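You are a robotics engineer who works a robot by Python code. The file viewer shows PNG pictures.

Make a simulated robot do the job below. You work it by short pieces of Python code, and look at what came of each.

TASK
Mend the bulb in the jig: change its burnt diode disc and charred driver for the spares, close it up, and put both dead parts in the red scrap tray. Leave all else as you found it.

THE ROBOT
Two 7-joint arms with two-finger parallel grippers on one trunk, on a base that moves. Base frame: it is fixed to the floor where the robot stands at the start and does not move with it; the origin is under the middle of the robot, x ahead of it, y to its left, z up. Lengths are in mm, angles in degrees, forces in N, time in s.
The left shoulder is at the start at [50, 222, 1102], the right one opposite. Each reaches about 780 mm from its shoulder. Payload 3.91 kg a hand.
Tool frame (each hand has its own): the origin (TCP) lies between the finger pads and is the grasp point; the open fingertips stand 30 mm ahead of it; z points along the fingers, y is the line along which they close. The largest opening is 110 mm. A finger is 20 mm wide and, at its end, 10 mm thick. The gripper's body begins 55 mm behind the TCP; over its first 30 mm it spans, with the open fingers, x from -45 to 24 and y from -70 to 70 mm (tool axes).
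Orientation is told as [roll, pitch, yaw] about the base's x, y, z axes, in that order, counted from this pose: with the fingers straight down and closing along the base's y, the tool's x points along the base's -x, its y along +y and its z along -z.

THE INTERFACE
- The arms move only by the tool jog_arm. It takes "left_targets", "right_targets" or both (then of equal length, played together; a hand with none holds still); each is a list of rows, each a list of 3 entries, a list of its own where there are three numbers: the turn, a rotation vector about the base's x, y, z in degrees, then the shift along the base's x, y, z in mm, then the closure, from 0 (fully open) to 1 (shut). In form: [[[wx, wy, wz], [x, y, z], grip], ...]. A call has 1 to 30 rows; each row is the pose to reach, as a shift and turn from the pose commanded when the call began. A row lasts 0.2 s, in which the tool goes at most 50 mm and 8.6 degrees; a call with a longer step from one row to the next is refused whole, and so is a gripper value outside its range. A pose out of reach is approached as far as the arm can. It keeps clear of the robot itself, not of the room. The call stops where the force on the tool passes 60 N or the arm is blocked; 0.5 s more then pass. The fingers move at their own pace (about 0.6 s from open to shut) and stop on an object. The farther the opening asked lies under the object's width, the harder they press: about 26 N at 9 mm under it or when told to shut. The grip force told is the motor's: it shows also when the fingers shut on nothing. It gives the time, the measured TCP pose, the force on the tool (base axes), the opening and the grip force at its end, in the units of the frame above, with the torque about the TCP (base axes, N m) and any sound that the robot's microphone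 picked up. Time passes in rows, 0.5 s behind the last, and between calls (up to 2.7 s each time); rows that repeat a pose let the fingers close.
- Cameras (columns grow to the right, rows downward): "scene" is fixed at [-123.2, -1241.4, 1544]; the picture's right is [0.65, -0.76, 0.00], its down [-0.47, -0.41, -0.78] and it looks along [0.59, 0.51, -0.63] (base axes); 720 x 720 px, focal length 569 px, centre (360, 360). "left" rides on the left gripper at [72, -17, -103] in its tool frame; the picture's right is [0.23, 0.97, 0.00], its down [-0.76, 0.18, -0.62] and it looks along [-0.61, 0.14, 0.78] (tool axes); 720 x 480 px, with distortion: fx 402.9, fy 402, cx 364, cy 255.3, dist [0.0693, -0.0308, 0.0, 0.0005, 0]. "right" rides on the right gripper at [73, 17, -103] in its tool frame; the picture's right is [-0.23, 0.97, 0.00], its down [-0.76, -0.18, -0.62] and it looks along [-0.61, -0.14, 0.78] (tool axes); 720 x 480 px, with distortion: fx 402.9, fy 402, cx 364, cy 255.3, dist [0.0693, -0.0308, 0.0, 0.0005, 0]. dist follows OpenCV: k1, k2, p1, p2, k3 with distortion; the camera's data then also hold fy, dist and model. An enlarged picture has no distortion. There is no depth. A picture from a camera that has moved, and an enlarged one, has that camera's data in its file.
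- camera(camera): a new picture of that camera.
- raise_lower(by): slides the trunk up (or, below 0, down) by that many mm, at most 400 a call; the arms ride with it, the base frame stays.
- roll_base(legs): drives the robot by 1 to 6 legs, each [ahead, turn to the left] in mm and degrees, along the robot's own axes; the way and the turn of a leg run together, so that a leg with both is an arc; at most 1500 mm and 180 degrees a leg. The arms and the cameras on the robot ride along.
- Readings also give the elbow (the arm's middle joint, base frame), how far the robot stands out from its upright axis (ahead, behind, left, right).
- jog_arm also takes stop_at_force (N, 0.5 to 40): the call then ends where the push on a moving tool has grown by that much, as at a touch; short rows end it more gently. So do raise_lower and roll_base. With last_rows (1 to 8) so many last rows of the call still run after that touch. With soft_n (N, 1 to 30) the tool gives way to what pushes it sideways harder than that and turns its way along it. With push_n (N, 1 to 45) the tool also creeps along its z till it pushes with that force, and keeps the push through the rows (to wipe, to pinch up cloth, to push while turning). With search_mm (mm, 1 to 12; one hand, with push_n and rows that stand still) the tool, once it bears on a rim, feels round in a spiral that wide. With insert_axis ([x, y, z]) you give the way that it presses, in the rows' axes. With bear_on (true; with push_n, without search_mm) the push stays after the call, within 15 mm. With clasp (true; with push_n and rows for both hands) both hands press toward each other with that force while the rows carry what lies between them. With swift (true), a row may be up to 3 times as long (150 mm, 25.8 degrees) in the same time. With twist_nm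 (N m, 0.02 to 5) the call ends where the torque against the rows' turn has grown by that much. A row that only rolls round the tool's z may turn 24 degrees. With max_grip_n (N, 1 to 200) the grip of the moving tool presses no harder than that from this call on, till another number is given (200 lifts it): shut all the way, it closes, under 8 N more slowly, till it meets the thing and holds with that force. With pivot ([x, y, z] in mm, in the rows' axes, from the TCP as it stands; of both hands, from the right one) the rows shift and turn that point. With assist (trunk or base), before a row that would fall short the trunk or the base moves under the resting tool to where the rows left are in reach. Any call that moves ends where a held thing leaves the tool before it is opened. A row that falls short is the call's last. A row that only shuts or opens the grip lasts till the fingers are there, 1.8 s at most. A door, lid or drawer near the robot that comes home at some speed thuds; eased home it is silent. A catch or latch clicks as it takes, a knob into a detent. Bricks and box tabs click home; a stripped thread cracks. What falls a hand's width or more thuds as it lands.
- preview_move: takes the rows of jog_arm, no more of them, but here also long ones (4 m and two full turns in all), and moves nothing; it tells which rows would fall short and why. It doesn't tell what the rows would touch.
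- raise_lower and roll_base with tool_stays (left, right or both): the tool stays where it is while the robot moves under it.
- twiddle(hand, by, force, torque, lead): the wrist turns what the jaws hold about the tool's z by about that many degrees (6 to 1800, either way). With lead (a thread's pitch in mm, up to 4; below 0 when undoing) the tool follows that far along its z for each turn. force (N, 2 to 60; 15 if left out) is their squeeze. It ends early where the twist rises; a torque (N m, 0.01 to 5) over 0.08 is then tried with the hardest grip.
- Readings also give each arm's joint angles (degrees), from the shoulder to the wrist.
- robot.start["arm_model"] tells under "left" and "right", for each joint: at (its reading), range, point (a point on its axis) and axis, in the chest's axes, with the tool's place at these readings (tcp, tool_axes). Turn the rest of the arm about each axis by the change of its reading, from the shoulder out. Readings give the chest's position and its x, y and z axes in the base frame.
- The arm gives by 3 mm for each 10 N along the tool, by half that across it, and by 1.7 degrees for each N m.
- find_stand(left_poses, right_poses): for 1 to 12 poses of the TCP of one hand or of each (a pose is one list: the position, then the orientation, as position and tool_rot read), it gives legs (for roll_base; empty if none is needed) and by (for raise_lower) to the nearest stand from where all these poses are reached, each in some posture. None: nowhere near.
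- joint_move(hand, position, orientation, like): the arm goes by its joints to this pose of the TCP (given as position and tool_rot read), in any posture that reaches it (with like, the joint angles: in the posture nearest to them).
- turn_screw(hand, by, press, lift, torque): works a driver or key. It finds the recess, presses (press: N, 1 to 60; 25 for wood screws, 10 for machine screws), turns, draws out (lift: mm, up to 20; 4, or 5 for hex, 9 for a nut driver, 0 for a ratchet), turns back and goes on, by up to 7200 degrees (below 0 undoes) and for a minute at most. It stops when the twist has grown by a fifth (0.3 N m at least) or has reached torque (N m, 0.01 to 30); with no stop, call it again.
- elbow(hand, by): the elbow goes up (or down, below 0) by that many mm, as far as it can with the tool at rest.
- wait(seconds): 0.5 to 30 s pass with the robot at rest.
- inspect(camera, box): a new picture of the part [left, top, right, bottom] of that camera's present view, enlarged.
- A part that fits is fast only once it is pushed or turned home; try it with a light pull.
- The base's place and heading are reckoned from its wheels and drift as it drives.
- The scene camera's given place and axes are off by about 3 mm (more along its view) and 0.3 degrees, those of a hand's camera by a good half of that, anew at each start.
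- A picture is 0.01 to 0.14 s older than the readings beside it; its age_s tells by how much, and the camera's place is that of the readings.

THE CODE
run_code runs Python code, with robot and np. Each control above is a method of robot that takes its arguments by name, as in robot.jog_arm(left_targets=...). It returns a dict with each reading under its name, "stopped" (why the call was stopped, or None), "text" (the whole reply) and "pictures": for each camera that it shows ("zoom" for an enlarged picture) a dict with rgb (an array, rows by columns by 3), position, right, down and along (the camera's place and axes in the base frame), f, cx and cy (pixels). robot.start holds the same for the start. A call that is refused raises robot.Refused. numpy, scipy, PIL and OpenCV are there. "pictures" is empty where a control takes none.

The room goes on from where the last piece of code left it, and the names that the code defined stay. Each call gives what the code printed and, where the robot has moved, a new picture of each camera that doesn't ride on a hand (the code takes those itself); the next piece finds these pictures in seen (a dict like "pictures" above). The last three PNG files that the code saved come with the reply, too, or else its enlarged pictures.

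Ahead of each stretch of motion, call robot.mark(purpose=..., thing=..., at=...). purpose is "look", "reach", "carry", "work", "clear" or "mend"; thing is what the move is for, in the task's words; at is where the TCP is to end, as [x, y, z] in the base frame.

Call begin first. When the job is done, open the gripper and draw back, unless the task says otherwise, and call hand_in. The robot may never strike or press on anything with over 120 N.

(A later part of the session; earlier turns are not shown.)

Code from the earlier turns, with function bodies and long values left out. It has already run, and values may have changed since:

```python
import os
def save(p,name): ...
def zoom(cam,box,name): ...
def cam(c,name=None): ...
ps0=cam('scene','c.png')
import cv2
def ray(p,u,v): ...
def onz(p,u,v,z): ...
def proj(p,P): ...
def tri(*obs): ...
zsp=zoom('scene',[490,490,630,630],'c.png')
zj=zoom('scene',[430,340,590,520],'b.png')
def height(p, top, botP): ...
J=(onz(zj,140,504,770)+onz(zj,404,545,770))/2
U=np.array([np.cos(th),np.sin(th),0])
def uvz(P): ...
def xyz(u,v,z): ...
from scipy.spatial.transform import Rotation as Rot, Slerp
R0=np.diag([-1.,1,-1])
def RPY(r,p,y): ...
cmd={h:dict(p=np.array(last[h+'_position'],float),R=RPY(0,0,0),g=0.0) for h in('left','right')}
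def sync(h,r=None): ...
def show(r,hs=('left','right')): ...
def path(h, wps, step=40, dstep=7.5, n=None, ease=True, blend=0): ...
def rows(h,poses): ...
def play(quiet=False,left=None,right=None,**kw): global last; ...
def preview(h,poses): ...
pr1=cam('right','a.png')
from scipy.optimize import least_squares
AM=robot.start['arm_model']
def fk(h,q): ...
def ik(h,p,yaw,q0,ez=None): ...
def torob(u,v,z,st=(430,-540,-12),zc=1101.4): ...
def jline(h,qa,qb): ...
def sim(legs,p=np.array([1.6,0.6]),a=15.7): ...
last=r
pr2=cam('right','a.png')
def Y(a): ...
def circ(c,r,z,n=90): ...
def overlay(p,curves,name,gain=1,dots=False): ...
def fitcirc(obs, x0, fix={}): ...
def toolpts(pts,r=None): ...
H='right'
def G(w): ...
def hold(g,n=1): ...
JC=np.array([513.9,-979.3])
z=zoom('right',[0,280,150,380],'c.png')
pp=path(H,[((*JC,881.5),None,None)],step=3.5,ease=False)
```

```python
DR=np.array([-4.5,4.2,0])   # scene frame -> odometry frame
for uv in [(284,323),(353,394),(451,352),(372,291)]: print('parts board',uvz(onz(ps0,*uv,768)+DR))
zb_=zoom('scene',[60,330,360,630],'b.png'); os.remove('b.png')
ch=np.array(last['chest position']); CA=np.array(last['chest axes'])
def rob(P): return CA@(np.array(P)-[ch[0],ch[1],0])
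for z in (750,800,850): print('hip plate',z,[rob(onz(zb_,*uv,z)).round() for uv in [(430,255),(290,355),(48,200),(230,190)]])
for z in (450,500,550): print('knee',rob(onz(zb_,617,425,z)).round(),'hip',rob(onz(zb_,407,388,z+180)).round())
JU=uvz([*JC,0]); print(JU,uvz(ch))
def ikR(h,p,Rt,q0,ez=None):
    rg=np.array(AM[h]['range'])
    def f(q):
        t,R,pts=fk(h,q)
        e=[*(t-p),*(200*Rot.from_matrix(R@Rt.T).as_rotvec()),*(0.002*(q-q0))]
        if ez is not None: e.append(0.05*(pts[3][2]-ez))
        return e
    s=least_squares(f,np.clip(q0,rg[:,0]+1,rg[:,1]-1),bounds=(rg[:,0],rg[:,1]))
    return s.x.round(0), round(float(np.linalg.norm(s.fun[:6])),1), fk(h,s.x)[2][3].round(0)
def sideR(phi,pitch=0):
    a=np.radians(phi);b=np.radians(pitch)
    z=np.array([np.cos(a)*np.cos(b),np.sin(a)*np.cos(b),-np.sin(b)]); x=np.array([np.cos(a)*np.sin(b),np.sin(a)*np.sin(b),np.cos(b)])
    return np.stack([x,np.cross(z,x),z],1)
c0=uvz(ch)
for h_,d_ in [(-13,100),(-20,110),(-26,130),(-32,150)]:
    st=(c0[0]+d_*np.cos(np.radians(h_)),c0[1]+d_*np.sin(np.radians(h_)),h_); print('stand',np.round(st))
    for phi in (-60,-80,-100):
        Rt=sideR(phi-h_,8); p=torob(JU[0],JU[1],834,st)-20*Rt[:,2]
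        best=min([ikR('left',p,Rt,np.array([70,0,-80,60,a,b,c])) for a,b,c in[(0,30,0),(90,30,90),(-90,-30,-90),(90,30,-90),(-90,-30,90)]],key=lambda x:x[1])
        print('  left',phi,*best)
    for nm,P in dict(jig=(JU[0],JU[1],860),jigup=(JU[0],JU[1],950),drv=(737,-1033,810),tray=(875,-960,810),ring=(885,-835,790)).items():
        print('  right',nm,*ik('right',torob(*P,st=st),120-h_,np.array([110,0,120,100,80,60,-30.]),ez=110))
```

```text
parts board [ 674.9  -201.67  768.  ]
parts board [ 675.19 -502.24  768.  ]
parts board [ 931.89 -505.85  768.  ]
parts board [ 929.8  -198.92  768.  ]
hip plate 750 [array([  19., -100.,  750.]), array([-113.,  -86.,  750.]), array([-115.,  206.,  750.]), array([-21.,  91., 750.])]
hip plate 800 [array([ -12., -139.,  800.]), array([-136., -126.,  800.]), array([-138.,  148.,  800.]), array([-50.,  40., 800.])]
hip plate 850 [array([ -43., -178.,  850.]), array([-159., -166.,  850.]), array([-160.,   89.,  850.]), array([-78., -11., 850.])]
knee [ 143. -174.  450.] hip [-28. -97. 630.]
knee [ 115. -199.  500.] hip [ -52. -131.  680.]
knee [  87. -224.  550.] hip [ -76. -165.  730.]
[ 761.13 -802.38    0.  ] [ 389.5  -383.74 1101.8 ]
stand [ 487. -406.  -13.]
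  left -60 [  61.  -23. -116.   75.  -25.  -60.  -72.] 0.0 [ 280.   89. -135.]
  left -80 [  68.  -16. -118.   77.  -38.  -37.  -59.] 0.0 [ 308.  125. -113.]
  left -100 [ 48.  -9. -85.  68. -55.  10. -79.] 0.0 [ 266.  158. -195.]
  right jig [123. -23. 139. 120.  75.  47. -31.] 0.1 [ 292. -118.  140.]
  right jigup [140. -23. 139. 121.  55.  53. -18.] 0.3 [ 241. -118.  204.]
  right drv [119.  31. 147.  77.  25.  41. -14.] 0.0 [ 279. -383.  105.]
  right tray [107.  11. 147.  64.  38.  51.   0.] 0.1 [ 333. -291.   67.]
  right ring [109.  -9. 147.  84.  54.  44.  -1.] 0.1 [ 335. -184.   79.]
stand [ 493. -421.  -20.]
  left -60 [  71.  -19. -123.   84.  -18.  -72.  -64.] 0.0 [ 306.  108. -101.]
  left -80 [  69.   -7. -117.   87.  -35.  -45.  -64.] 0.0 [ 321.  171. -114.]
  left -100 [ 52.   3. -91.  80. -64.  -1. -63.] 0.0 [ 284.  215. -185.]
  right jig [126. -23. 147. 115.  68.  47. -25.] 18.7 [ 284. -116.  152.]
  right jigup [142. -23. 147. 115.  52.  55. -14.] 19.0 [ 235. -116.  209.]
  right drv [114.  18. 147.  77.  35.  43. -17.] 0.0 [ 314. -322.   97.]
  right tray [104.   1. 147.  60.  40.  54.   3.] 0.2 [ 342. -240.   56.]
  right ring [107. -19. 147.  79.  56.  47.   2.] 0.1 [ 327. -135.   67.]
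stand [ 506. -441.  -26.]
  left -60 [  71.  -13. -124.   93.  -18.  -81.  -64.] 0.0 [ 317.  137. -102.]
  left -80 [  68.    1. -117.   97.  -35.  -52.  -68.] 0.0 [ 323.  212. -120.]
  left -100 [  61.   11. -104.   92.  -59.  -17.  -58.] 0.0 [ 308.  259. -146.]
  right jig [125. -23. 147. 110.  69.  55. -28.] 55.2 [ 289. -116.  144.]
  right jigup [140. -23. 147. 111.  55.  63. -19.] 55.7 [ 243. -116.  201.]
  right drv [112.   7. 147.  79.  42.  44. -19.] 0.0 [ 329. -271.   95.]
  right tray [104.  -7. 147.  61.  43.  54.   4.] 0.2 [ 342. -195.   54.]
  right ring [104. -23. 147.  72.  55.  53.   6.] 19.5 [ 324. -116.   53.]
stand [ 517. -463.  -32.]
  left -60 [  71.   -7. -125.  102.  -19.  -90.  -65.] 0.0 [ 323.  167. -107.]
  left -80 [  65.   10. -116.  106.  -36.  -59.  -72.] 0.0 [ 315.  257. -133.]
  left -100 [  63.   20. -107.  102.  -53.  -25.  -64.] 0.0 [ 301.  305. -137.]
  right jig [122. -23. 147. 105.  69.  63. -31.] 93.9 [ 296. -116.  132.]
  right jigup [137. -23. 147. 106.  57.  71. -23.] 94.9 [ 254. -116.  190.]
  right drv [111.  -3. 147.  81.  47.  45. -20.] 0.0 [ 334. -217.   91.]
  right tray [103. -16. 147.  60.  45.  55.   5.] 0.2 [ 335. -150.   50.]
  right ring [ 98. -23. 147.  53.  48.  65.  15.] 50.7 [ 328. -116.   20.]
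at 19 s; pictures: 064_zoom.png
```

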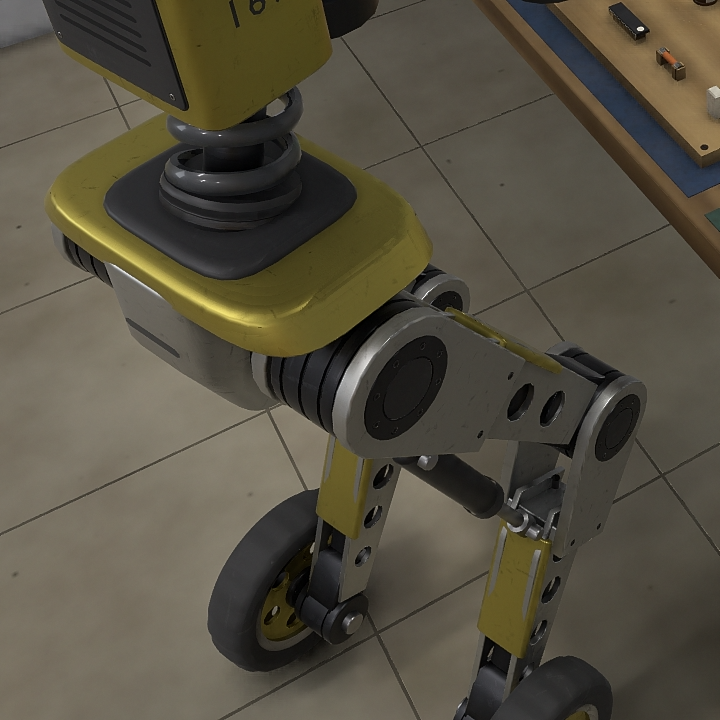

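```python
st=(480,-520,-28)
print('post height',[height(p_,uv,np.array([120,-1275.,0])) for p_,uv in [(pr1,(0,305)),(pr2,(140,0))]])
qL=np.array(last['left_joint angles'])
for phi in (-60,-70,-80):
    Rt=sideR(phi-st[2],8); p=torob(JU[0],JU[1],834,st)-20*Rt[:,2]
    for ez in (-150,-80):
        q,e,el=ikR('left',p,Rt,np.array([65,20,-110,100,-35,-55,-70.]),ez); print('left',phi,p.round(),q,e,el)
    p2=p-70*Rt[:,2]+[0,0,130]
    q,e,el=ikR('left',p2,Rt,q,-40); print('   pre',p2.round(),q,e,el,jline('left',qL,q))
for nm,P in dict(jig=(JU[0],JU[1],860),jigup=(JU[0],JU[1],990),drv=(737,-1033,810),drvup=(737,-1033,930),tray=(875,-960,810),ring=(885,-835,790),dome=(860,-690,795)).items():
    print('right',nm,torob(*P,st=st).round(),*ik('right',torob(*P,st=st),140-st[2],np.array([110,40,-115,110,-80,70,70.]),ez=130))
qa,_,_=ik('right',rob([*JC,990])-[0,0,1101.6],68,np.array([118,7,93,117,68,72,-8.]),ez=140)
for yaw in (120,160):
    qb,_,_=ik('right',torob(JU[0],JU[1],990,st=st),yaw,np.array([110,40,-115,110,-80,70,70.]),ez=130)
    qm=(qa+qb)/2; print(qa,qb,qm,fk('right',qm)[0],jline('right',qa,qm),jline('right',qm,qb))
```

```text
post height [(array([   97.64, -1275.79,   702.09]), np.float64(22.37352739878079)), (array([  139.45, -1288.55,   814.03]), np.float64(23.699908900732165))]
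left -60 [ 364. -107. -265.] [  61.    8. -117.  111.  -33.  -81.  -76.] 0.0 [ 306.  248. -150.]
left -60 [ 364. -107. -265.] [  77.   -2. -132.  111.  -22.  -90.  -58.] 0.0 [336. 196. -80.]
   pre [ 305.  -70. -125.] [  84.    5. -114.  140.  -12. -105.  -77.] 0.0 [345. 230. -40.] (203, 0)
left -70 [ 366. -104. -265.] [  61.   16. -114.  113.  -38.  -65.  -77.] 0.0 [ 300.  287. -150.]
left -70 [ 366. -104. -265.] [  77.    6. -131.  113.  -31.  -77.  -60.] 0.0 [337. 237. -80.]
   pre [ 315.  -58. -125.] [  84.   19. -114.  144.  -18.  -85.  -81.] 0.0 [335. 301. -40.] (168, 0)
left -80 [ 369. -102. -265.] [  59.   23. -110.  112.  -43.  -48.  -77.] 0.0 [ 289.  319. -150.]
left -80 [ 369. -102. -265.] [  77.   13. -129.  112.  -41.  -61.  -59.] 0.0 [333. 275. -80.]
   pre [ 326.  -47. -125.] [  83.   33. -112.  143.  -21.  -61.  -83.] 0.0 [308. 366. -40.] (130, 0)
right jig [ 381. -117. -241.] [ 121.   23. -137.  114.  -73.   50.   85.] 0.0 [ 298. -326.  130.]
right jigup [ 381. -117. -111.] [ 122.   35. -112.  113.  -67.   78.   82.] 0.0 [ 269. -378.  130.]
right drv [ 468. -332. -291.] [ 113.   45. -147.   90.  -69.   52.   41.] 0.1 [ 256. -427.   70.]
right drvup [ 468. -332. -171.] [ 131.   48. -147.   93.  -63.   67.   38.] 0.0 [ 219. -434.  124.]
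right tray [ 555. -203. -291.] [ 105.   16. -147.   65.  -47.   54.   38.] 0.2 [ 333. -295.   58.]
right ring [ 505.  -88. -311.] [ 106.    4. -147.   75.  -48.   46.   57.] 0.2 [ 340. -230.   68.]
right dome [ 415.   28. -306.] [ 114.  -15. -147.   85.  -41.   38.   74.] 0.1 [ 316. -133.  101.]
[118.   6.  89. 116.  65.  76.  -7.] [ 122.   35. -112.  113.  -67.   78.  130.] [120.   20.5 -11.5 114.5  -1.   77.   61.5] [ -48.82 -175.71  227.88] (165, 0) (167, 0)
[118.   6.  89. 116.  65.  76.  -7.] [ 122.   35. -112.  113.  -67.   78.   90.] [120.   20.5 -11.5 114.5  -1.   77.   41.5] [ -48.82 -175.71  227.88] (165, 0) (167, 0)
at 19 s; pictures: none, as the robot has not moved
```

```python
from scipy.optimize import minimize
st=(470,-515,-28)
qb,_,_=ik('right',torob(JU[0],JU[1],990,st=st),165,np.array([110,40,-115,110,-80,70,70.]),ez=130)
def tr(qa,qb,n=13): 
    F=[fk('right',qa+(qb-qa)*s) for s in np.linspace(0,1,n)]
    return np.array([f[0] for f in F]),np.array([f[2] for f in F]),np.array([f[1] for f in F])
def cost(qm):
    c=0
    for a,b in((qa,qm),(qm,qb)):
        T,P,R=tr(a,b,9); c+=np.linalg.norm(np.diff(T,axis=0),axis=1).sum()+1.0*np.abs(a-b).max()+0.2*np.linalg.norm(a-b)
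        c+=3*np.maximum(0,-120-T[:,2]).sum()
    T=fk('right',qm)[0]; c+=2*max(0,-340-T[1])
    return c
rg=np.array(AM['right']['range'])
s=minimize(cost,[60,20,0,80,0,105,40],bounds=list(zip(rg[:,0]+8,rg[:,1]-8)),method='L-BFGS-B',options=dict(maxiter=40,eps=0.05))
qm=s.x.round(); print(qa,qm,qb,s.fun,jline('right',qa,qm),jline('right',qm,qb))
for a,b in((qa,qm),(qm,qb)):
    T,P,R=tr(a,b,6); print(np.hstack([T,P[:,3],P[:,5],R[:,:,2]*100]).round())
```

```text
[118.   6.  89. 116.  65.  76.  -7.] [ 49.  25.  11. 136.   2. 107.  33.] [ 122.   34. -113.  111.  -66.   78.   84.] 1239.2081753947045 (138, 0) (149, 0)
[[ 186. -529. -111.  309. -273.  138.  187. -528.   79.   -1.   -0. -100.]
 [  78. -505.  -68.  330. -292.   77.  150. -515.  108.  -38.    5.  -93.]
 [  25. -451.   -0.  335. -309.   13.  144. -480.  144.  -63.   16.  -76.]
 [  26. -379.   55.  326. -324.  -50.  170. -429.  169.  -76.   26.  -60.]
 [  61. -307.   71.  302. -338. -109.  215. -369.  164.  -81.   33.  -49.]
 [  98. -247.   42.  265. -351. -161.  258. -307.  124.  -84.   32.  -43.]]
[[  98. -247.   42.  265. -351. -161.  258. -307.  124.  -84.   32.  -43.]
 [ 123. -172.   65.  299. -352. -102.  281. -225.  157.  -83.   28.  -48.]
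 [ 151.  -93.   47.  315. -354.  -39.  294. -146.  160.  -75.   28.  -60.]
 [ 203.  -40.   -9.  315. -357.   22.  313.  -93.  137.  -58.   28.  -77.]
 [ 287.  -43.  -74.  300. -364.   79.  346.  -80.  102.  -31.   19.  -93.]
 [ 388. -116. -114.  272. -373.  130.  390. -115.   76.   -1.   -0. -100.]]
at 19 s; pictures: none, as the robot has not moved
```

```python
def cost(qm,qb):
    c=0
    for a,b in((qa,qm),(qm,qb)):
        T,P,R=tr(a,b,7); c+=np.linalg.norm(np.diff(T,axis=0),axis=1).sum()+1.0*np.abs(a-b).max()+0.2*np.linalg.norm(a-b)
        c+=3*np.maximum(0,-120-T[:,2]).sum()+3*np.maximum(0,-210-P[:,3,2]).sum()
        c+=3*np.maximum(0,320-np.linalg.norm(T[:,:2]-[50,-222],axis=1)).sum()
    return c
res={}
for nm,qb_,x0 in (('same',qb,[70,20,0,50,0,40,40]),('flip',qb*[1,1,1,1,1,-1,1]+[0,0,0,0,180,0,-180],[30,35,0,100,90,0,-50])):
    s=minimize(cost,x0,args=(qb_,),bounds=list(zip(rg[:,0]+8,rg[:,1]-8)),method='L-BFGS-B',options=dict(maxiter=40,eps=0.05))
    qm=s.x.round(); res[nm]=(qm,qb_); print(nm,qm,qb_,s.fun,jline('right',qa,qm),jline('right',qm,qb_))
    for a,b in((qa,qm),(qm,qb_)):
        T,P,R=tr(a,b,5); print(np.hstack([T,P[:,3],P[:,5],R[:,:,2]*100]).round())
    print('direct',jline('right',qa,qb_))
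```

```text
same [ 30.  32.  14.  74.   8. 107.  40.] [ 122.   34. -113.  111.  -66.   78.   84.] 1444.569162444564 (205, 0) (181, 0)
[[ 186. -529. -111.  309. -273.  138.  187. -528.   79.   -1.   -0. -100.]
 [ 100. -564.  -34.  334. -305.   37.  211. -552.  120.  -58.   -6.  -81.]
 [ 110. -549.   79.  319. -334.  -64.  293. -546.  130.  -96.   -2.  -27.]
 [ 224. -491.  126.  268. -360. -149.  397. -520.   54.  -91.   15.   38.]
 [ 350. -412.   27.  192. -384. -207.  444. -492. -117.  -50.   42.   76.]]
[[ 350. -412.   27.  192. -384. -207.  444. -492. -117.  -50.   42.   76.]
 [ 375. -208.   92.  265. -377. -138.  500. -333.   23.  -66.   66.   36.]
 [ 342.  -61.   51.  303. -372.  -50.  471. -192.  102.  -68.   69.  -27.]
 [ 342.  -33.  -48.  305. -370.   44.  421. -113.  106.  -41.   42.  -81.]
 [ 388. -116. -114.  272. -373.  130.  390. -115.   76.   -1.   -0. -100.]]
direct (503, 0)
flip [ 28.  38.   3. 120.  87.   4. -50.] [ 122.   34. -113.  111.  114.  -78.  -96.] 1929.1201946292613 (347, 0) (227, 0)
[[ 186. -529. -111.  309. -273.  138.  187. -528.   79.   -1.   -0. -100.]
 [  46. -615.   -6.  332. -312.   35.  154. -523.  120.  -57.  -49.  -66.]
 [  50. -596.  200.  313. -347.  -66.  194. -479.  162.  -76.  -62.   20.]
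 [ 241. -473.  312.  257. -378. -147.  285. -411.  138.  -23.  -32.   92.]
 [ 458. -297.  175.  177. -406. -197.  355. -339.   20.   54.   22.   81.]]
[[ 458. -297.  175.  177. -406. -197.  355. -339.   20.   54.   22.   81.]
 [ 456.  -84.  156.  251. -394. -137.  381. -232.   63.   40.   78.   49.]
 [ 402.   43.   58.  295. -384.  -54.  377. -144.   84.   13.   98.  -14.]
 [ 379.   22.  -66.  302. -377.   40.  374. -100.   79.    2.   64.  -76.]
 [ 388. -116. -114.  272. -373.  130.  390. -115.   76.   -1.   -0. -100.]]
direct (688, 0)
at 19 s; pictures: none, as the robot has not moved
```

```python
qf=qb*[1,1,1,1,1,-1,1]+[0,0,0,0,180,0,-180]
for nm,qb_,x0 in (('flip2',qf,[50,25,0,70,0,-100,-50]),('flip3',qf,[70,15,40,100,20,-40,-50]),('same2',qb,[55,25,0,70,0,-60,40]),('same3',qb,[85,25,0,15,0,10,40])):
    s=minimize(cost,x0,args=(qb_,),bounds=list(zip(rg[:,0]+8,rg[:,1]-8)),method='L-BFGS-B',options=dict(maxiter=30,eps=0.05))
    qm=s.x.round(); res[nm]=(qm,qb_); print(nm,qm,qb_,s.fun,jline('right',qa,qm),jline('right',qm,qb_))
    for a,b in((qa,qm),(qm,qb_)):
        T,P,R=tr(a,b,5); print(np.hstack([T,P[:,3],P[:,5],R[:,:,2]*100]).round())
```

```text
flip2 [ -5.  46.  67. 131. 101. -76. -49.] [ 122.   34. -113.  111.  114.  -78.  -96.] 1957.707526972412 (351, 12) (151, 0)
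[[ 186. -529. -111.  309. -273.  138.  187. -528.   79.   -1.   -0. -100.]
 [   3. -630.  -65.  330. -323.  -11.  140. -537.   27.  -72.  -49.  -49.]
 [ -17. -622.  151.  268. -370. -139.  101. -529.   34.  -62.  -49.   62.]
 [ 186. -512.  237.  155. -413. -204.  106. -506.   65.   42.   -3.   91.]
 [ 325. -389.   52.   41. -449. -193.  154. -471.   71.   90.   43.  -10.]]
[[ 325. -389.   52.   41. -449. -193.  154. -471.   71.   90.   43.  -10.]
 [ 383. -232.   53.  162. -431. -181.  286. -393.   76.   51.   85.  -13.]
 [ 364.  -75.   34.  258. -408. -106.  351. -246.  115.    7.   90.  -42.]
 [ 344.  -19.  -49.  299. -386.    9.  361. -123.  109.   -9.   55.  -83.]
 [ 388. -116. -114.  272. -373.  130.  390. -115.   76.   -1.   -0. -100.]]
flip3 [ 60.  22.  28. 120.  31. -30. -50.] [ 122.   34. -113.  111.  114.  -78.  -96.] 2067.6209124315974 (279, 0) (313, 0)
[[ 186. -529. -111.  309. -273.  138.  187. -528.   79.   -1.   -0. -100.]
 [  45. -605.  -17.  330. -293.   73.  162. -524.  109.  -62.  -43.  -66.]
 [  13. -606.  170.  335. -311.    5.  169. -501.  146.  -82.  -56.   13.]
 [ 132. -540.  324.  323. -327.  -60.  208. -460.  169.  -40.  -42.   82.]
 [ 337. -443.  332.  295. -342. -121.  268. -408.  159.   36.  -19.   91.]]
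[[ 337. -443.  332.  295. -342. -121.  268. -408.  159.   36.  -19.   91.]
 [ 384. -160.  358.  317. -346.  -49.  294. -266.  228.   47.   56.   68.]
 [ 391.   30.  209.  319. -350.   19.  307. -140.  217.   44.   90.   -5.]
 [ 402.   27.    7.  303. -359.   79.  340.  -81.  151.   33.   57.  -75.]
 [ 388. -116. -114.  272. -373.  130.  390. -115.   76.   -1.   -0. -100.]]
same2 [ 27.  34.  14.  75.  11. 107.  40.] [ 122.   34. -113.  111.  -66.   78.   84.] 1440.0026963455398 (204, 0) (175, 0)
[[ 186. -529. -111.  309. -273.  138.  187. -528.   79.   -1.   -0. -100.]
 [  98. -564.  -37.  334. -308.   33.  208. -553.  117.  -58.   -6.  -81.]
 [ 106. -552.   75.  315. -339.  -71.  289. -548.  126.  -96.   -2.  -27.]
 [ 218. -496.  121.  260. -367. -155.  391. -524.   48.  -91.   15.   39.]
 [ 340. -422.   22.  178. -393. -209.  433. -500. -125.  -49.   41.   77.]]
[[ 340. -422.   22.  178. -393. -209.  433. -500. -125.  -49.   41.   77.]
 [ 373. -217.   84.  256. -384. -143.  497. -340.    9.  -65.   65.   40.]
 [ 341.  -67.   47.  299. -376.  -56.  472. -197.   91.  -69.   69.  -23.]
 [ 340.  -35.  -50.  305. -372.   40.  422. -115.  101.  -43.   42.  -80.]
 [ 388. -116. -114.  272. -373.  130.  390. -115.   76.   -1.   -0. -100.]]
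same3 [ 27.  38.  14.  75.  12. 107.  40.] [ 122.   34. -113.  111.  -66.   78.   84.] 1440.2680159396261 (208, 0) (168, 0)
[[ 186. -529. -111.  309. -273.  138.  187. -528.   79.   -1.   -0. -100.]
 [  92. -566.  -38.  332. -313.   33.  203. -556.  117.  -58.   -5.  -81.]
 [  95. -554.   78.  311. -348.  -69.  278. -555.  130.  -96.    0.  -27.]
 [ 206. -501.  130.  253. -380. -150.  379. -536.   58.  -91.   19.   38.]
 [ 332. -432.   35.  172. -409. -197.  424. -519. -107.  -48.   46.   75.]]
[[ 332. -432.   35.  172. -409. -197.  424. -519. -107.  -48.   46.   75.]
 [ 372. -229.   86.  249. -396. -138.  492. -357.   13.  -63.   68.   38.]
 [ 345.  -76.   47.  294. -385.  -54.  472. -210.   91.  -67.   70.  -23.]
 [ 343.  -40.  -50.  302. -377.   40.  424. -122.  101.  -43.   43.  -79.]
 [ 388. -116. -114.  272. -373.  130.  390. -115.   76.   -1.   -0. -100.]]
at 19 s; pictures: none, as the robot has not moved
```

```python
hd=np.degrees(np.arctan2(CA[0][1],CA[0][0]))
def chest2base(p,R):
    c=np.array(last['chest position']); A=np.array(last['chest axes']).T
    return c+A@p, Rot.from_matrix(A@R@R0.T)
def jmove(h,q=None,pose=None):
    global last
    p,R=pose or chest2base(*fk(h,q)[:2])
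    r=robot.joint_move(hand=h,position=np.round(p,1).tolist(),orientation=R.as_euler('xyz',degrees=True).round(2).tolist(),like=[float(x) for x in q]); last=r
    cmd[h].update(p=np.array(p),R=R); show(r,(h,)); return r
Rt=sideR(-70-st[2],8)
qLp,e,el=ikR('left',np.array([410,100,-95.]),Rt,np.array([84,19,-114,130,-18,-85,-81.]),-50); print(qLp,e,el,jline('left',qL,qLp))
print(np.array([fk('left',qL+(qLp-qL)*s)[0] for s in np.linspace(0,1,6)]).round())
for qm in ([35,30,22,80,14,107,35],[35,28,25,76,16,107,35]): print(jline('right',qa,np.array(qm,float)),jline('right',np.array(qm,float),qb))
robot.mark(purpose='clear',thing='dome of the bulb',at=[*JC,990])
pp=hold(0)+path(H,[((*JC,990),None,0)])
pp=[(p,R,0) for p,R,g in pp]
r=play(right=pp)
```

```text
[ 65.  69. -82. 142.  -6. -30. -99.] 0.0 [163. 494. -50.] (57, 0)
[[401. -48. -25.]
 [371. -69. -51.]
 [352. -73. -39.]
 [364. -47. -22.]
 [395.  10. -36.]
 [405.  95. -95.]]
(173, 0) (212, 0)
(163, 0) (226, 0)
t 21.0 stopped: None
  right [514.1, -979.2, 990.3] [0.1, -0.1, 73.9] F [-0.2, 0.1, 0.4] M [0.01, 0.0, 0.0] w 110.1 gf 0.0 q [118.5, 5.7, 89.5, 116.2, 64.9, 75.9, -6.5]
  > right joints allow a turn about the tool's z of: [180.0, -210.0]
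at 21 s; pictures: scene
```

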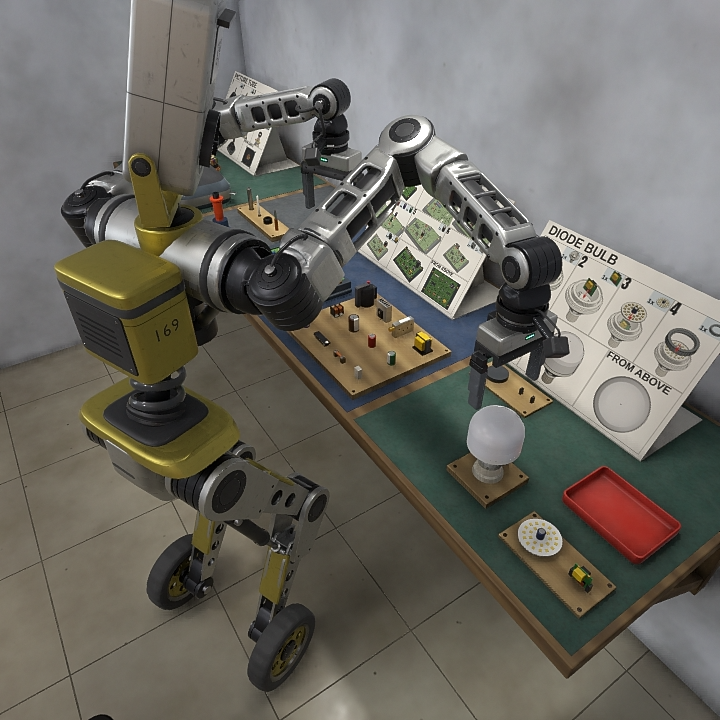

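```python
qLp,e,el=ikR('left',np.array([445,115,-110.]),Rt,np.array([84,19,-114,130,-18,-85,-81.]),-60); print(qLp,e,el,jline('left',qL,qLp))
robot.mark(purpose='reach',thing='housing of the bulb',at=chest2base(*fk('left',qLp)[:2])[0].round().tolist())
r=jmove('left',qLp)
qm=np.array([30,32,17,75,10,107,38.]); qa=np.array(last['right_joint angles']); print(jline('right',qa,qm),jline('right',qm,qb))
robot.mark(purpose='reach',thing='dome of the bulb',at=chest2base(*fk('right',qb)[:2])[0].round().tolist())
try:
    r=jmove('right',qb)
except robot.Refused as ex:
    print('direct:',ex)
    r=jmove('right',qm)
```

```text
[  60.   68.  -77.  133.   -5.  -23. -100.] 0.0 [164. 491. -60.] (46, 0)
t 24.4 stopped: None
  left [701.4, -311.8, 988.5] [5.2, 81.8, 149.8] F [-0.9, 0.0, -0.4] M [-0.01, 0.01, 0.02] w 109.8 gf 0.0 q [58.4, 68.0, -75.8, 132.8, -5.9, -22.7, -100.0]
(197, 0) (189, 0)
direct: it found no way there; nothing moved
Traceback (most recent call last):
  File "code30", line 11, in <module>
    r=jmove('right',qm)
  File "code29", line 9, in jmove
    r=robot.joint_move(hand=h,position=np.round(p,1).tolist(),orientation=R.as_euler('xyz',degrees=True).round(2).tolist(),like=[float(x) for x in q]); last=r
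Refused: it found no way there; nothing moved
at 24 s; pictures: scene
```

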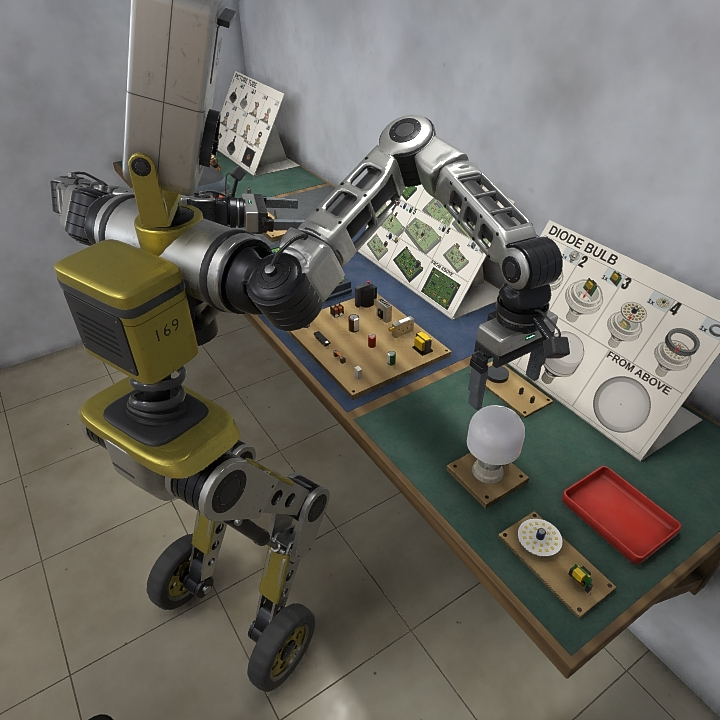

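```python
def cost3(x):
    ws=[qa,x[:7],x[7:],qb]; c=0
    for a,b in zip(ws,ws[1:]):
        T,P,R=tr(a,b,5); c+=np.linalg.norm(np.diff(T,axis=0),axis=1).sum()+1.0*np.abs(a-b).max()+0.2*np.linalg.norm(a-b)
        c+=3*np.maximum(0,-115-T[:,2]).sum()+3*np.maximum(0,-185-P[:,3,2]).sum()+3*np.maximum(0,-100-P[:,5,2]).sum()
        c+=3*np.maximum(0,330-np.linalg.norm(T[:,:2]-[50,-222],axis=1)).sum()
    return c
x0=np.r_[qa+0.7*(qm-qa),qm+0.3*(qb-qm)]
lo=rg[:,0]+12; hi=rg[:,1]-15
s=minimize(cost3,x0,bounds=list(zip(np.r_[lo,lo],np.r_[hi,hi])),method='L-BFGS-B',options=dict(maxiter=30,eps=0.05))
w1,w2=s.x[:7].round(),s.x[7:].round(); print(w1,w2,s.fun)
for a,b in((qa,w1),(w1,w2),(w2,qb)):
    T,P,R=tr(a,b,4); print(jline('right',a,b)); print(np.hstack([T,P[:,3],P[:,5],R[:,:,2]*100]).round())
```

```text
[ 48.   6.  41.  81.  30. 100.  25.] [ 44.  46. -29.  77. -18.  99.  52.] 1247.3547198569593
(93, 0)
[[ 188. -527. -113.  308. -272.  140.  188. -527.   77.   -0.    0. -100.]
 [ 152. -560.  -52.  342. -272.   31.  256. -537.  105.  -55.  -12.  -83.]
 [ 189. -554.   10.  333. -270.  -83.  364. -512.   71.  -92.  -22.  -32.]
 [ 283. -505.    6.  279. -266. -186.  455. -457.  -58.  -91.  -25.   34.]]
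(134, 0)
[[ 283. -505.    6.  279. -266. -186.  455. -457.  -58.  -91.  -25.   34.]
 [ 332. -410.  110.  266. -327. -177.  477. -430.  -11.  -77.   11.   63.]
 [ 389. -292.   92.  243. -381. -163.  495. -400.  -22.  -56.   57.   60.]
 [ 420. -228.  -37.  211. -430. -142.  492. -397.  -85.  -38.   89.   26.]]
(71, 0)
[[ 420. -228.  -37.  211. -430. -142.  492. -397.  -85.  -38.   89.   26.]
 [ 391. -102.  -42.  272. -409.  -69.  497. -249.   15.  -56.   77.  -30.]
 [ 370.  -64.  -85.  295. -390.   28.  445. -147.   68.  -40.   43.  -81.]
 [ 388. -116. -114.  272. -373.  130.  390. -115.   76.   -1.   -0. -100.]]
at 24 s; pictures: none, as the robot has not moved
```

```python
for w in (w1,w2,qb):
    r=jmove('right',w)
    if r['stopped'] or np.abs(np.array(r['right_joint angles'])-w).max()>20: break
print(r['chest position'],r['stands out'],r['right_elbow'])
```

```text
Traceback (most recent call last):
  File "code32", line 3, in <module>
    r=jmove('right',w)
  File "code29", line 9, in jmove
    r=robot.joint_move(hand=h,position=np.round(p,1).tolist(),orientation=R.as_euler('xyz',degrees=True).round(2).tolist(),like=[float(x) for x in q]); last=r
Refused: it found no way there; nothing moved
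at 24 s; pictures: scene
```

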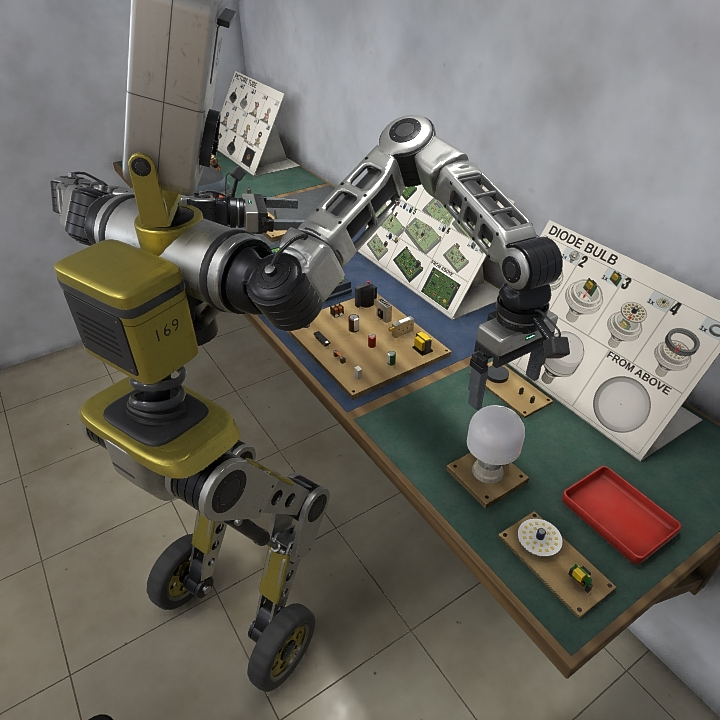

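```python
def jposes(ws,n):
    out=[]
    for a,b in zip(ws,ws[1:]):
        for s_ in np.linspace(0,1,n+1)[1:]:
            p,R=chest2base(*fk('right',a+(b-a)*s_)[:2]); out.append((p,R,0))
    return out
pp=jposes([qa,w1,w2,qb],6)
pp2=pp+[(pp[-1][0]-[0,0,130],pp[-1][1],0)]
r=robot.preview_move(right_targets=rows(H,pp2)); print(r['text']); print([k for k in r])
r=robot.preview_move(right_targets=rows(H,pp[:6])); print(r['text'])
r=robot.preview_move(right_targets=rows(H,pp2[-2:])); print(r['text'])
```

```text
right hand would fall short: row 10 (row 10: joint 6 at its end (1 is at the shoulder); short by 57.0 mm and 288.0 degrees; another posture of the arm reaches the last pose; with assist the robot looks for a place from which the rows are in reach)
['stopped', 'text', 'right hand would fall short', 'pictures']
every row is in reach
right hand would fall short: row 1, 2 (row 1: the arm would meet the robot's body; short by 204.0 mm and 44.0 degrees; another posture of the arm reaches the last pose; with assist the robot looks for a place from which the rows are in reach)
at 24 s; pictures: scene
```

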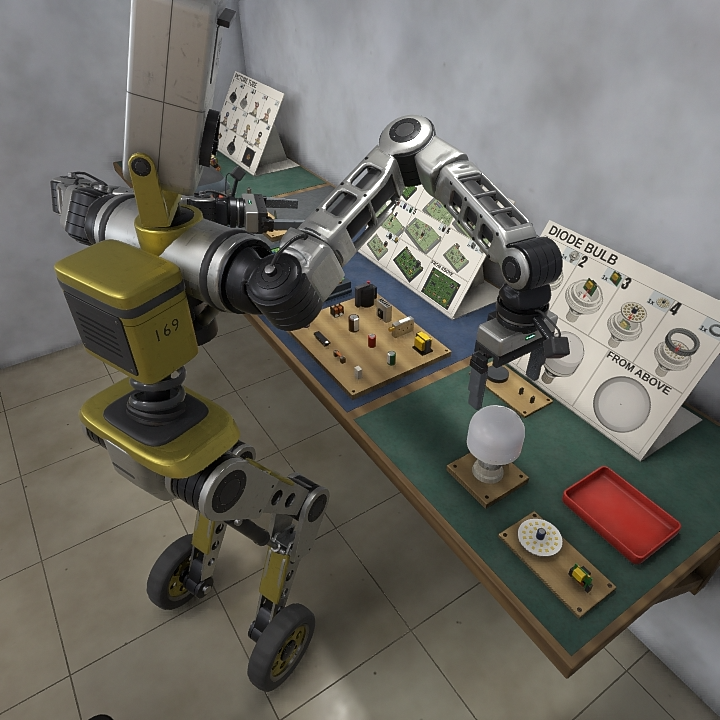

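```python
def rows(h,poses):
    c=cmd[h]; out=[]; prev=np.zeros(3)
    for p,R,g in poses:
        v=np.degrees((R*c['R'].inv()).as_rotvec()); n=np.linalg.norm(v)
        if n>1e-6: v=min([v*(1+360*k/n) for k in(-2,-1,0,1)],key=lambda x:np.linalg.norm(x-prev))
        prev=v; out.append([v.round(3).tolist(),(p-c['p']).round(3).tolist(),round(float(g),4)])
    return out
from scipy.interpolate import CubicSpline
def swing(w1,w2,lift):
    cs=CubicSpline([0,1,2,3],np.array([qa,w1,w2,qb]),bc_type='natural'); out=[]
    for s_ in np.linspace(0,3,31)[1:]:
        p,R=chest2base(*fk('right',cs(s_))[:2]); out.append((p+[0,0,lift*np.sin(np.pi*s_/3)],R,0))
    return out
def elbowclear(pp):
    sh=chest2base(np.array([50,-222.,0]),np.eye(3))[0]; m=1e9; zmin=1e9; umax=0
    for p,R,g in pp:
        w=p-190*(R.as_matrix()@R0)[:,2]; d=w-sh; L=np.linalg.norm(d); d/=L
        a=(298**2-289**2+L*L)/(2*L); rr=np.sqrt(max(0,298**2-a*a)); e1=np.cross(d,[0,0,1]); e1/=np.linalg.norm(e1); e2=np.cross(d,e1)
        umax=max(umax,w@U)
        for t in np.linspace(0,6.28,40):
            e=sh+a*d+rr*(np.cos(t)*e1+np.sin(t)*e2); m=min(m,np.linalg.norm(e-[*JC,860])-50); zmin=min(zmin,e[2])
    return round(m),round(zmin),round(umax)
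cands={}
for q6,lift in ((98,0),(90,60),(75,60),(60,60)):
    a=w1.copy();b=w2.copy();a[5]=b[5]=q6; a[3]+=(98-q6)*.3; b[3]+=(98-q6)*.3
    sw=swing(a,b,lift); cands[q6]=sw
    r=robot.preview_move(right_targets=rows(H,sw[:-2]+sw[-1:]+[(sw[-1][0]-[0,0,130],sw[-1][1],0)]))
    print(q6,lift,elbowclear(sw),len(path(H,sw,step=48,dstep=8.4)),r['text'][:200])
```

```text
98 0 (65, 891, 999) 45 every row is in reach
90 60 (66, 913, 994) 45 every row is in reach
75 60 (66, 913, 982) 45 every row is in reach
60 60 (66, 910, 969) 45 every row is in reach
at 24 s; pictures: scene
```

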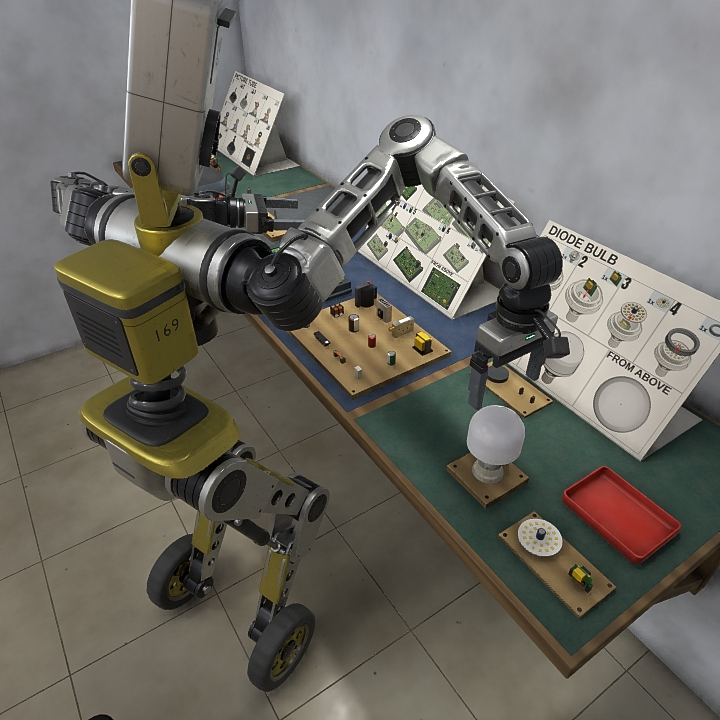

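```python
pp=path(H,cands[90],step=48,dstep=8.4)
robot.mark(purpose='reach',thing='dome of the bulb',at=pp[-1][0].round().tolist())
r=play(right=pp[:28]); print(r['right_elbow'])
if not r['stopped'] and 'every row' in preview(H,pp[28:])['text']:
    r=play(right=pp[28:])
print(r['chest position'],r['stands out'],r['right_elbow'],r['left_elbow'],pp[-1][0])
```

```text
t 30.4 stopped: None
  right [732.9, -699.7, 1179.7] [-128.7, -17.0, -142.3] F [-0.2, 0.0, 0.3] M [-0.01, 0.0, -0.01] w 110.1 gf 0.0 q [42.5, 24.4, 8.7, 79.2, -28.0, 91.0, 68.2]
  > right joints allow a turn about the tool's z of: [140.0, -260.0]
[553.8, -797.4, 918.0]
every row is in reach
t 34.3 stopped: None
  right [670.2, -549.5, 988.3] [0.4, -0.7, 171.2] F [-0.9, 0.2, 0.1] M [0.01, 0.01, 0.0] w 110.1 gf 0.1 q [93.5, 36.5, -79.2, 111.0, -82.2, 101.3, 90.6]
  > right joints allow a turn about the tool's z of: [80.0, -260.0]
[269.6, -476.8, 1102.4] [514.0, 293.0, 554.0, 446.0] [610.7, -823.9, 1122.0] [380.4, 28.9, 1038.7] [ 668.39 -549.64  989.09]
at 34 s; pictures: scene
```

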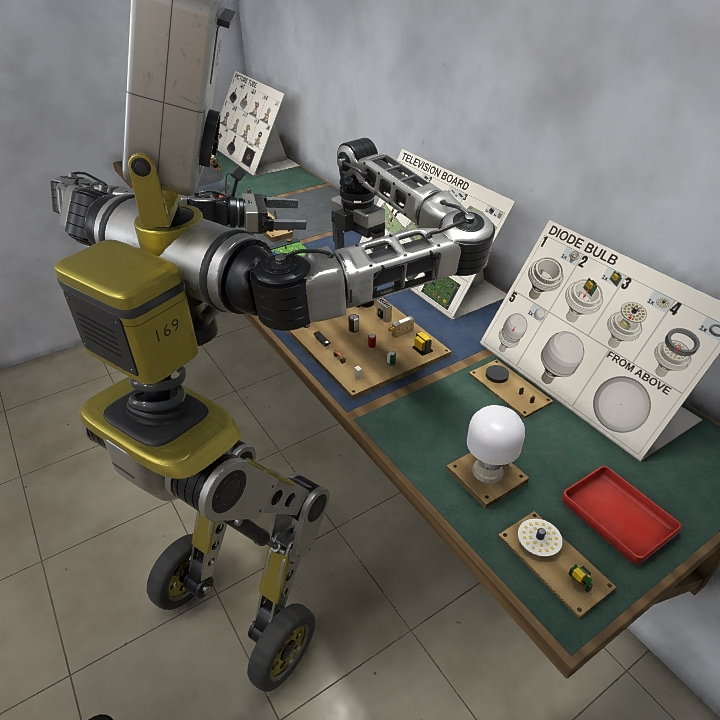

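```python
c0=uvz(last['chest position']); h0=last['robot x, y, heading'][2]+15.8
mk=lambda x:[[15,-x[0]],[x[1],0],[30,x[0]+st[2]-h0]]
s=least_squares(lambda x: sim(mk(x),c0[:2],h0)[-1,:2]-st[:2],[80,120]).x
legs=[[round(float(a)),round(float(b),1)] for a,b in mk(s)]; T=sim(legs,c0[:2],h0)
print(legs,T[-1],'stool foot clearance',np.linalg.norm(T[:,:2]-[82,-612],axis=1).min())
robot.mark(purpose='reach',thing='bulb in the jig',at=[*JC,990])
r=robot.roll_base(legs=legs); last=r; show(r)
print(r['robot x, y, heading'],uvz(r['chest position']),uvz(r['right_position']),uvz(r['left_position']))
def Rmeas(h,r=None): return RPY(*(r or last)[h+'_tool_rot'])
sync('left');sync('right')
C=cam('right','a.png'); CL=cam('left','b.png')
```

```text
[[15, -87.2], [114, 0.0], [30, 37.1]] [ 470.16 -515.16  -28.  ] stool foot clearance 382.06416351361753
t 41.8 stopped: stopped in leg 3: the robot was blocked (the scanner: something stands in the base's way); the commanded pose is now the measured one
  left [500.2, -1013.0, 989.7] [4.7, 81.4, 64.6] F [-0.6, 0.1, 0.2] M [0.02, -0.01, 0.03] w 109.8 gf 0.1 q [59.7, 68.1, -76.6, 132.9, -4.3, -22.7, -100.8]
  right [260.3, -1003.8, 987.8] [0.3, -0.6, 86.6] F [-0.1, -0.4, 0.4] M [0.0, 0.0, -0.02] w 110.1 gf 0.0 q [93.4, 36.6, -79.1, 110.8, -82.2, 101.3, 90.4]
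  > stops so far: 1
  > stopped in leg 3: the robot was blocked (the scanner: something stands in the base's way); the commanded pose is now the measured one
[296.6, -598.2, -78.5] [ 447.36 -496.76 1101.7 ] [ 523.78 -895.    987.8 ] [ 757.12 -838.53  989.7 ]
at 42 s; pictures: scene, a.png, b.png
```

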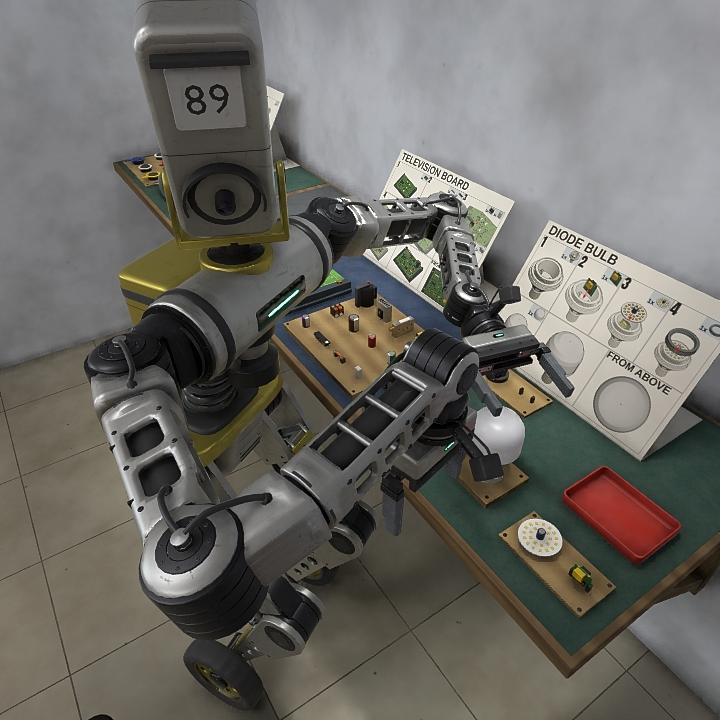

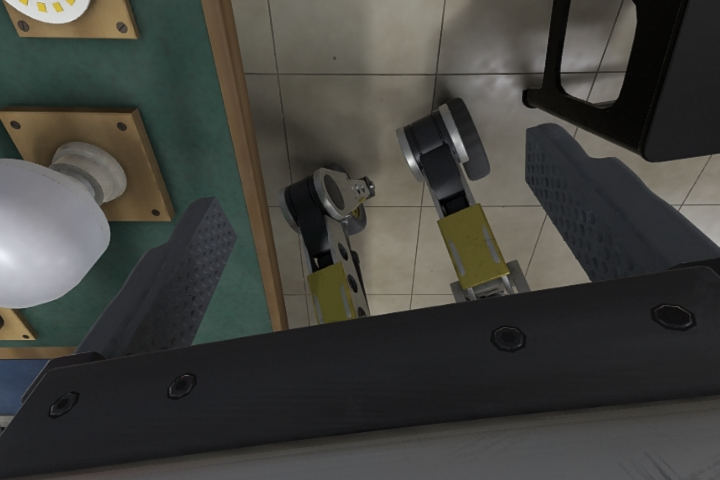

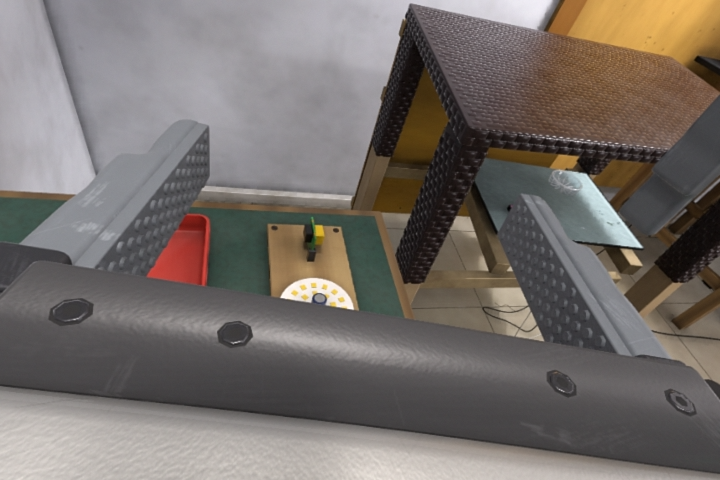

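```python
r=robot.roll_base(legs=[[0,41]]); last=r; show(r)
print(r['robot x, y, heading'],uvz(r['chest position']),uvz(r['right_position']),uvz(r['left_position']))
sync('left');sync('right')
C=cam('right','a.png'); CL=cam('left','b.png')
```

```text
t 44.2 stopped: None
  left [723.1, -772.7, 989.6] [4.5, 81.6, 106.3] F [0.6, -0.7, 0.6] M [0.03, 0.01, 0.04] w 109.8 gf 0.0 q [59.6, 68.2, -76.6, 132.9, -4.4, -22.7, -100.8]
  right [538.3, -925.2, 988.1] [0.3, -0.6, 128.3] F [0.5, -0.3, 0.0] M [0.01, -0.02, -0.03] w 110.1 gf 0.1 q [93.4, 36.5, -79.1, 110.8, -82.2, 101.4, 90.4]
  > stops so far: 1
[296.3, -600.6, -36.7] [ 447.29 -496.88 1101.7 ] [ 769.88 -743.68  988.1 ] [ 906.17 -546.62  989.6 ]
at 44 s; pictures: scene, a.png, b.png
```

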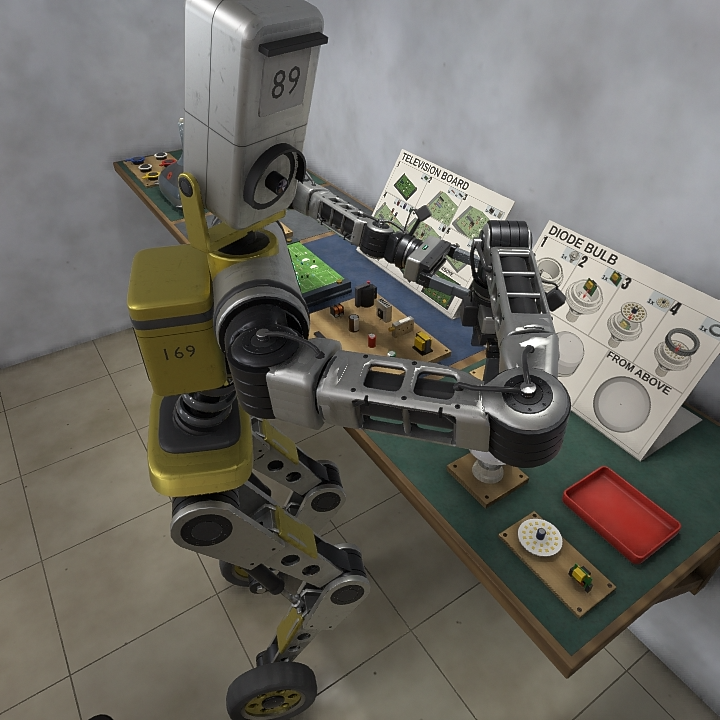

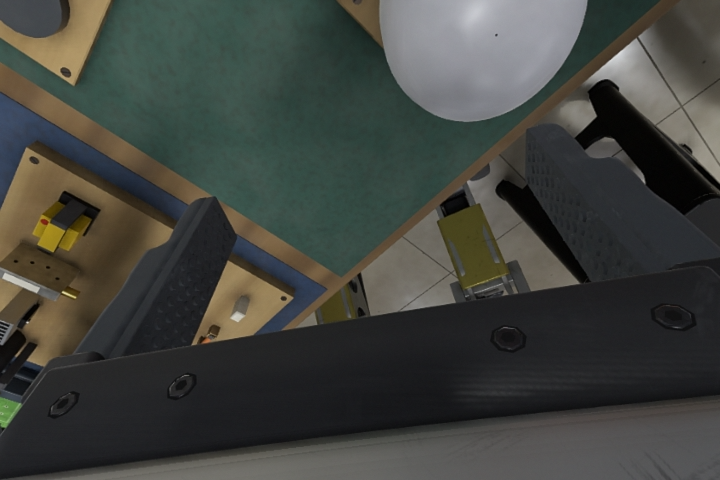

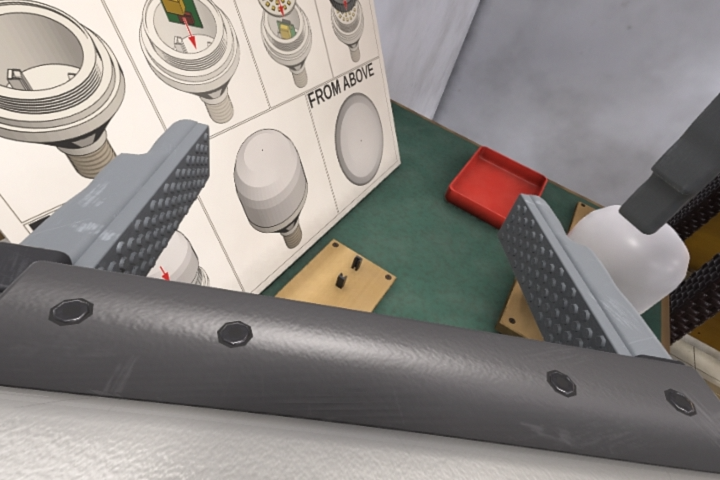

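```python
def blob(p,u,v,rad=10):
    # centre of the dark spot near (u,v)
    im=p['rgb'].astype(float); u0,v0=int(round(u)),int(round(v))
    x0,y0=max(0,u0-rad),max(0,v0-rad); w=im[y0:v0+rad+1,x0:u0+rad+1]; g=w[...,0]+w[...,1]-w[...,2]
    g=cv2.GaussianBlur(g,(0,0),0.8)
    from scipy import ndimage as ni
    bg=np.median(np.r_[g[0],g[-1],g[:,0],g[:,-1]]); fg=np.percentile(g,8)
    m=g<(bg+fg)/2; lab,n=ni.label(m)
    best=None
    for k in range(1,n+1):
        mm=ni.binary_fill_holes(lab==k); cy,cx=ni.center_of_mass(mm); sc=np.hypot(cx+x0-u,cy+y0-v)/np.sqrt(mm.sum())
        if best is None or sc<best[0]: best=(sc,cx+x0,cy+y0,mm.sum())
    return best[1],best[2]
SC={'ja':onz(zj,140,504,770),'jb':onz(zj,267,628,770),'jc':onz(zj,404,545,770),
    'r1':onz(zj,216,130,764.5),'r2':onz(zj,306,87,764.5),'r3':onz(zj,513,239,764.5),'r4':onz(zj,419,290,764.5),
    's1':onz(zsp,77,231,764.5),'s2':onz(zsp,229,131,764.5),'s3':onz(zsp,615,491,764.5),'s4':onz(zsp,460,615,764.5)}
SC['jd']=SC['ja']+SC['jc']-SC['jb']
print('apex',onz(C,496,35,905),onz(C,496,35,905)-J)
for p,n,uv in [(C,'r1',(66,72)),(CL,'r3',(336,244)),(CL,'r4',(389,277)),(CL,'jd',(512,321))]:
    print(n,onz(p,*uv,SC[n][2])-SC[n])
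zoom('left',[0,0,240,160],'a.png'); zoom('left',[540,190,720,350],'b.png')
```

```text
apex [ 504.83 -982.72  905.  ] [-13.89   0.78 135.  ]
r1 [-9.64  1.05  0.  ]
r3 [-11.88  -7.86   0.  ]
r4 [-12.63  -5.79   0.  ]
jd [-13.78  -3.65   0.  ]
at 44 s; pictures: a.png, b.png
```

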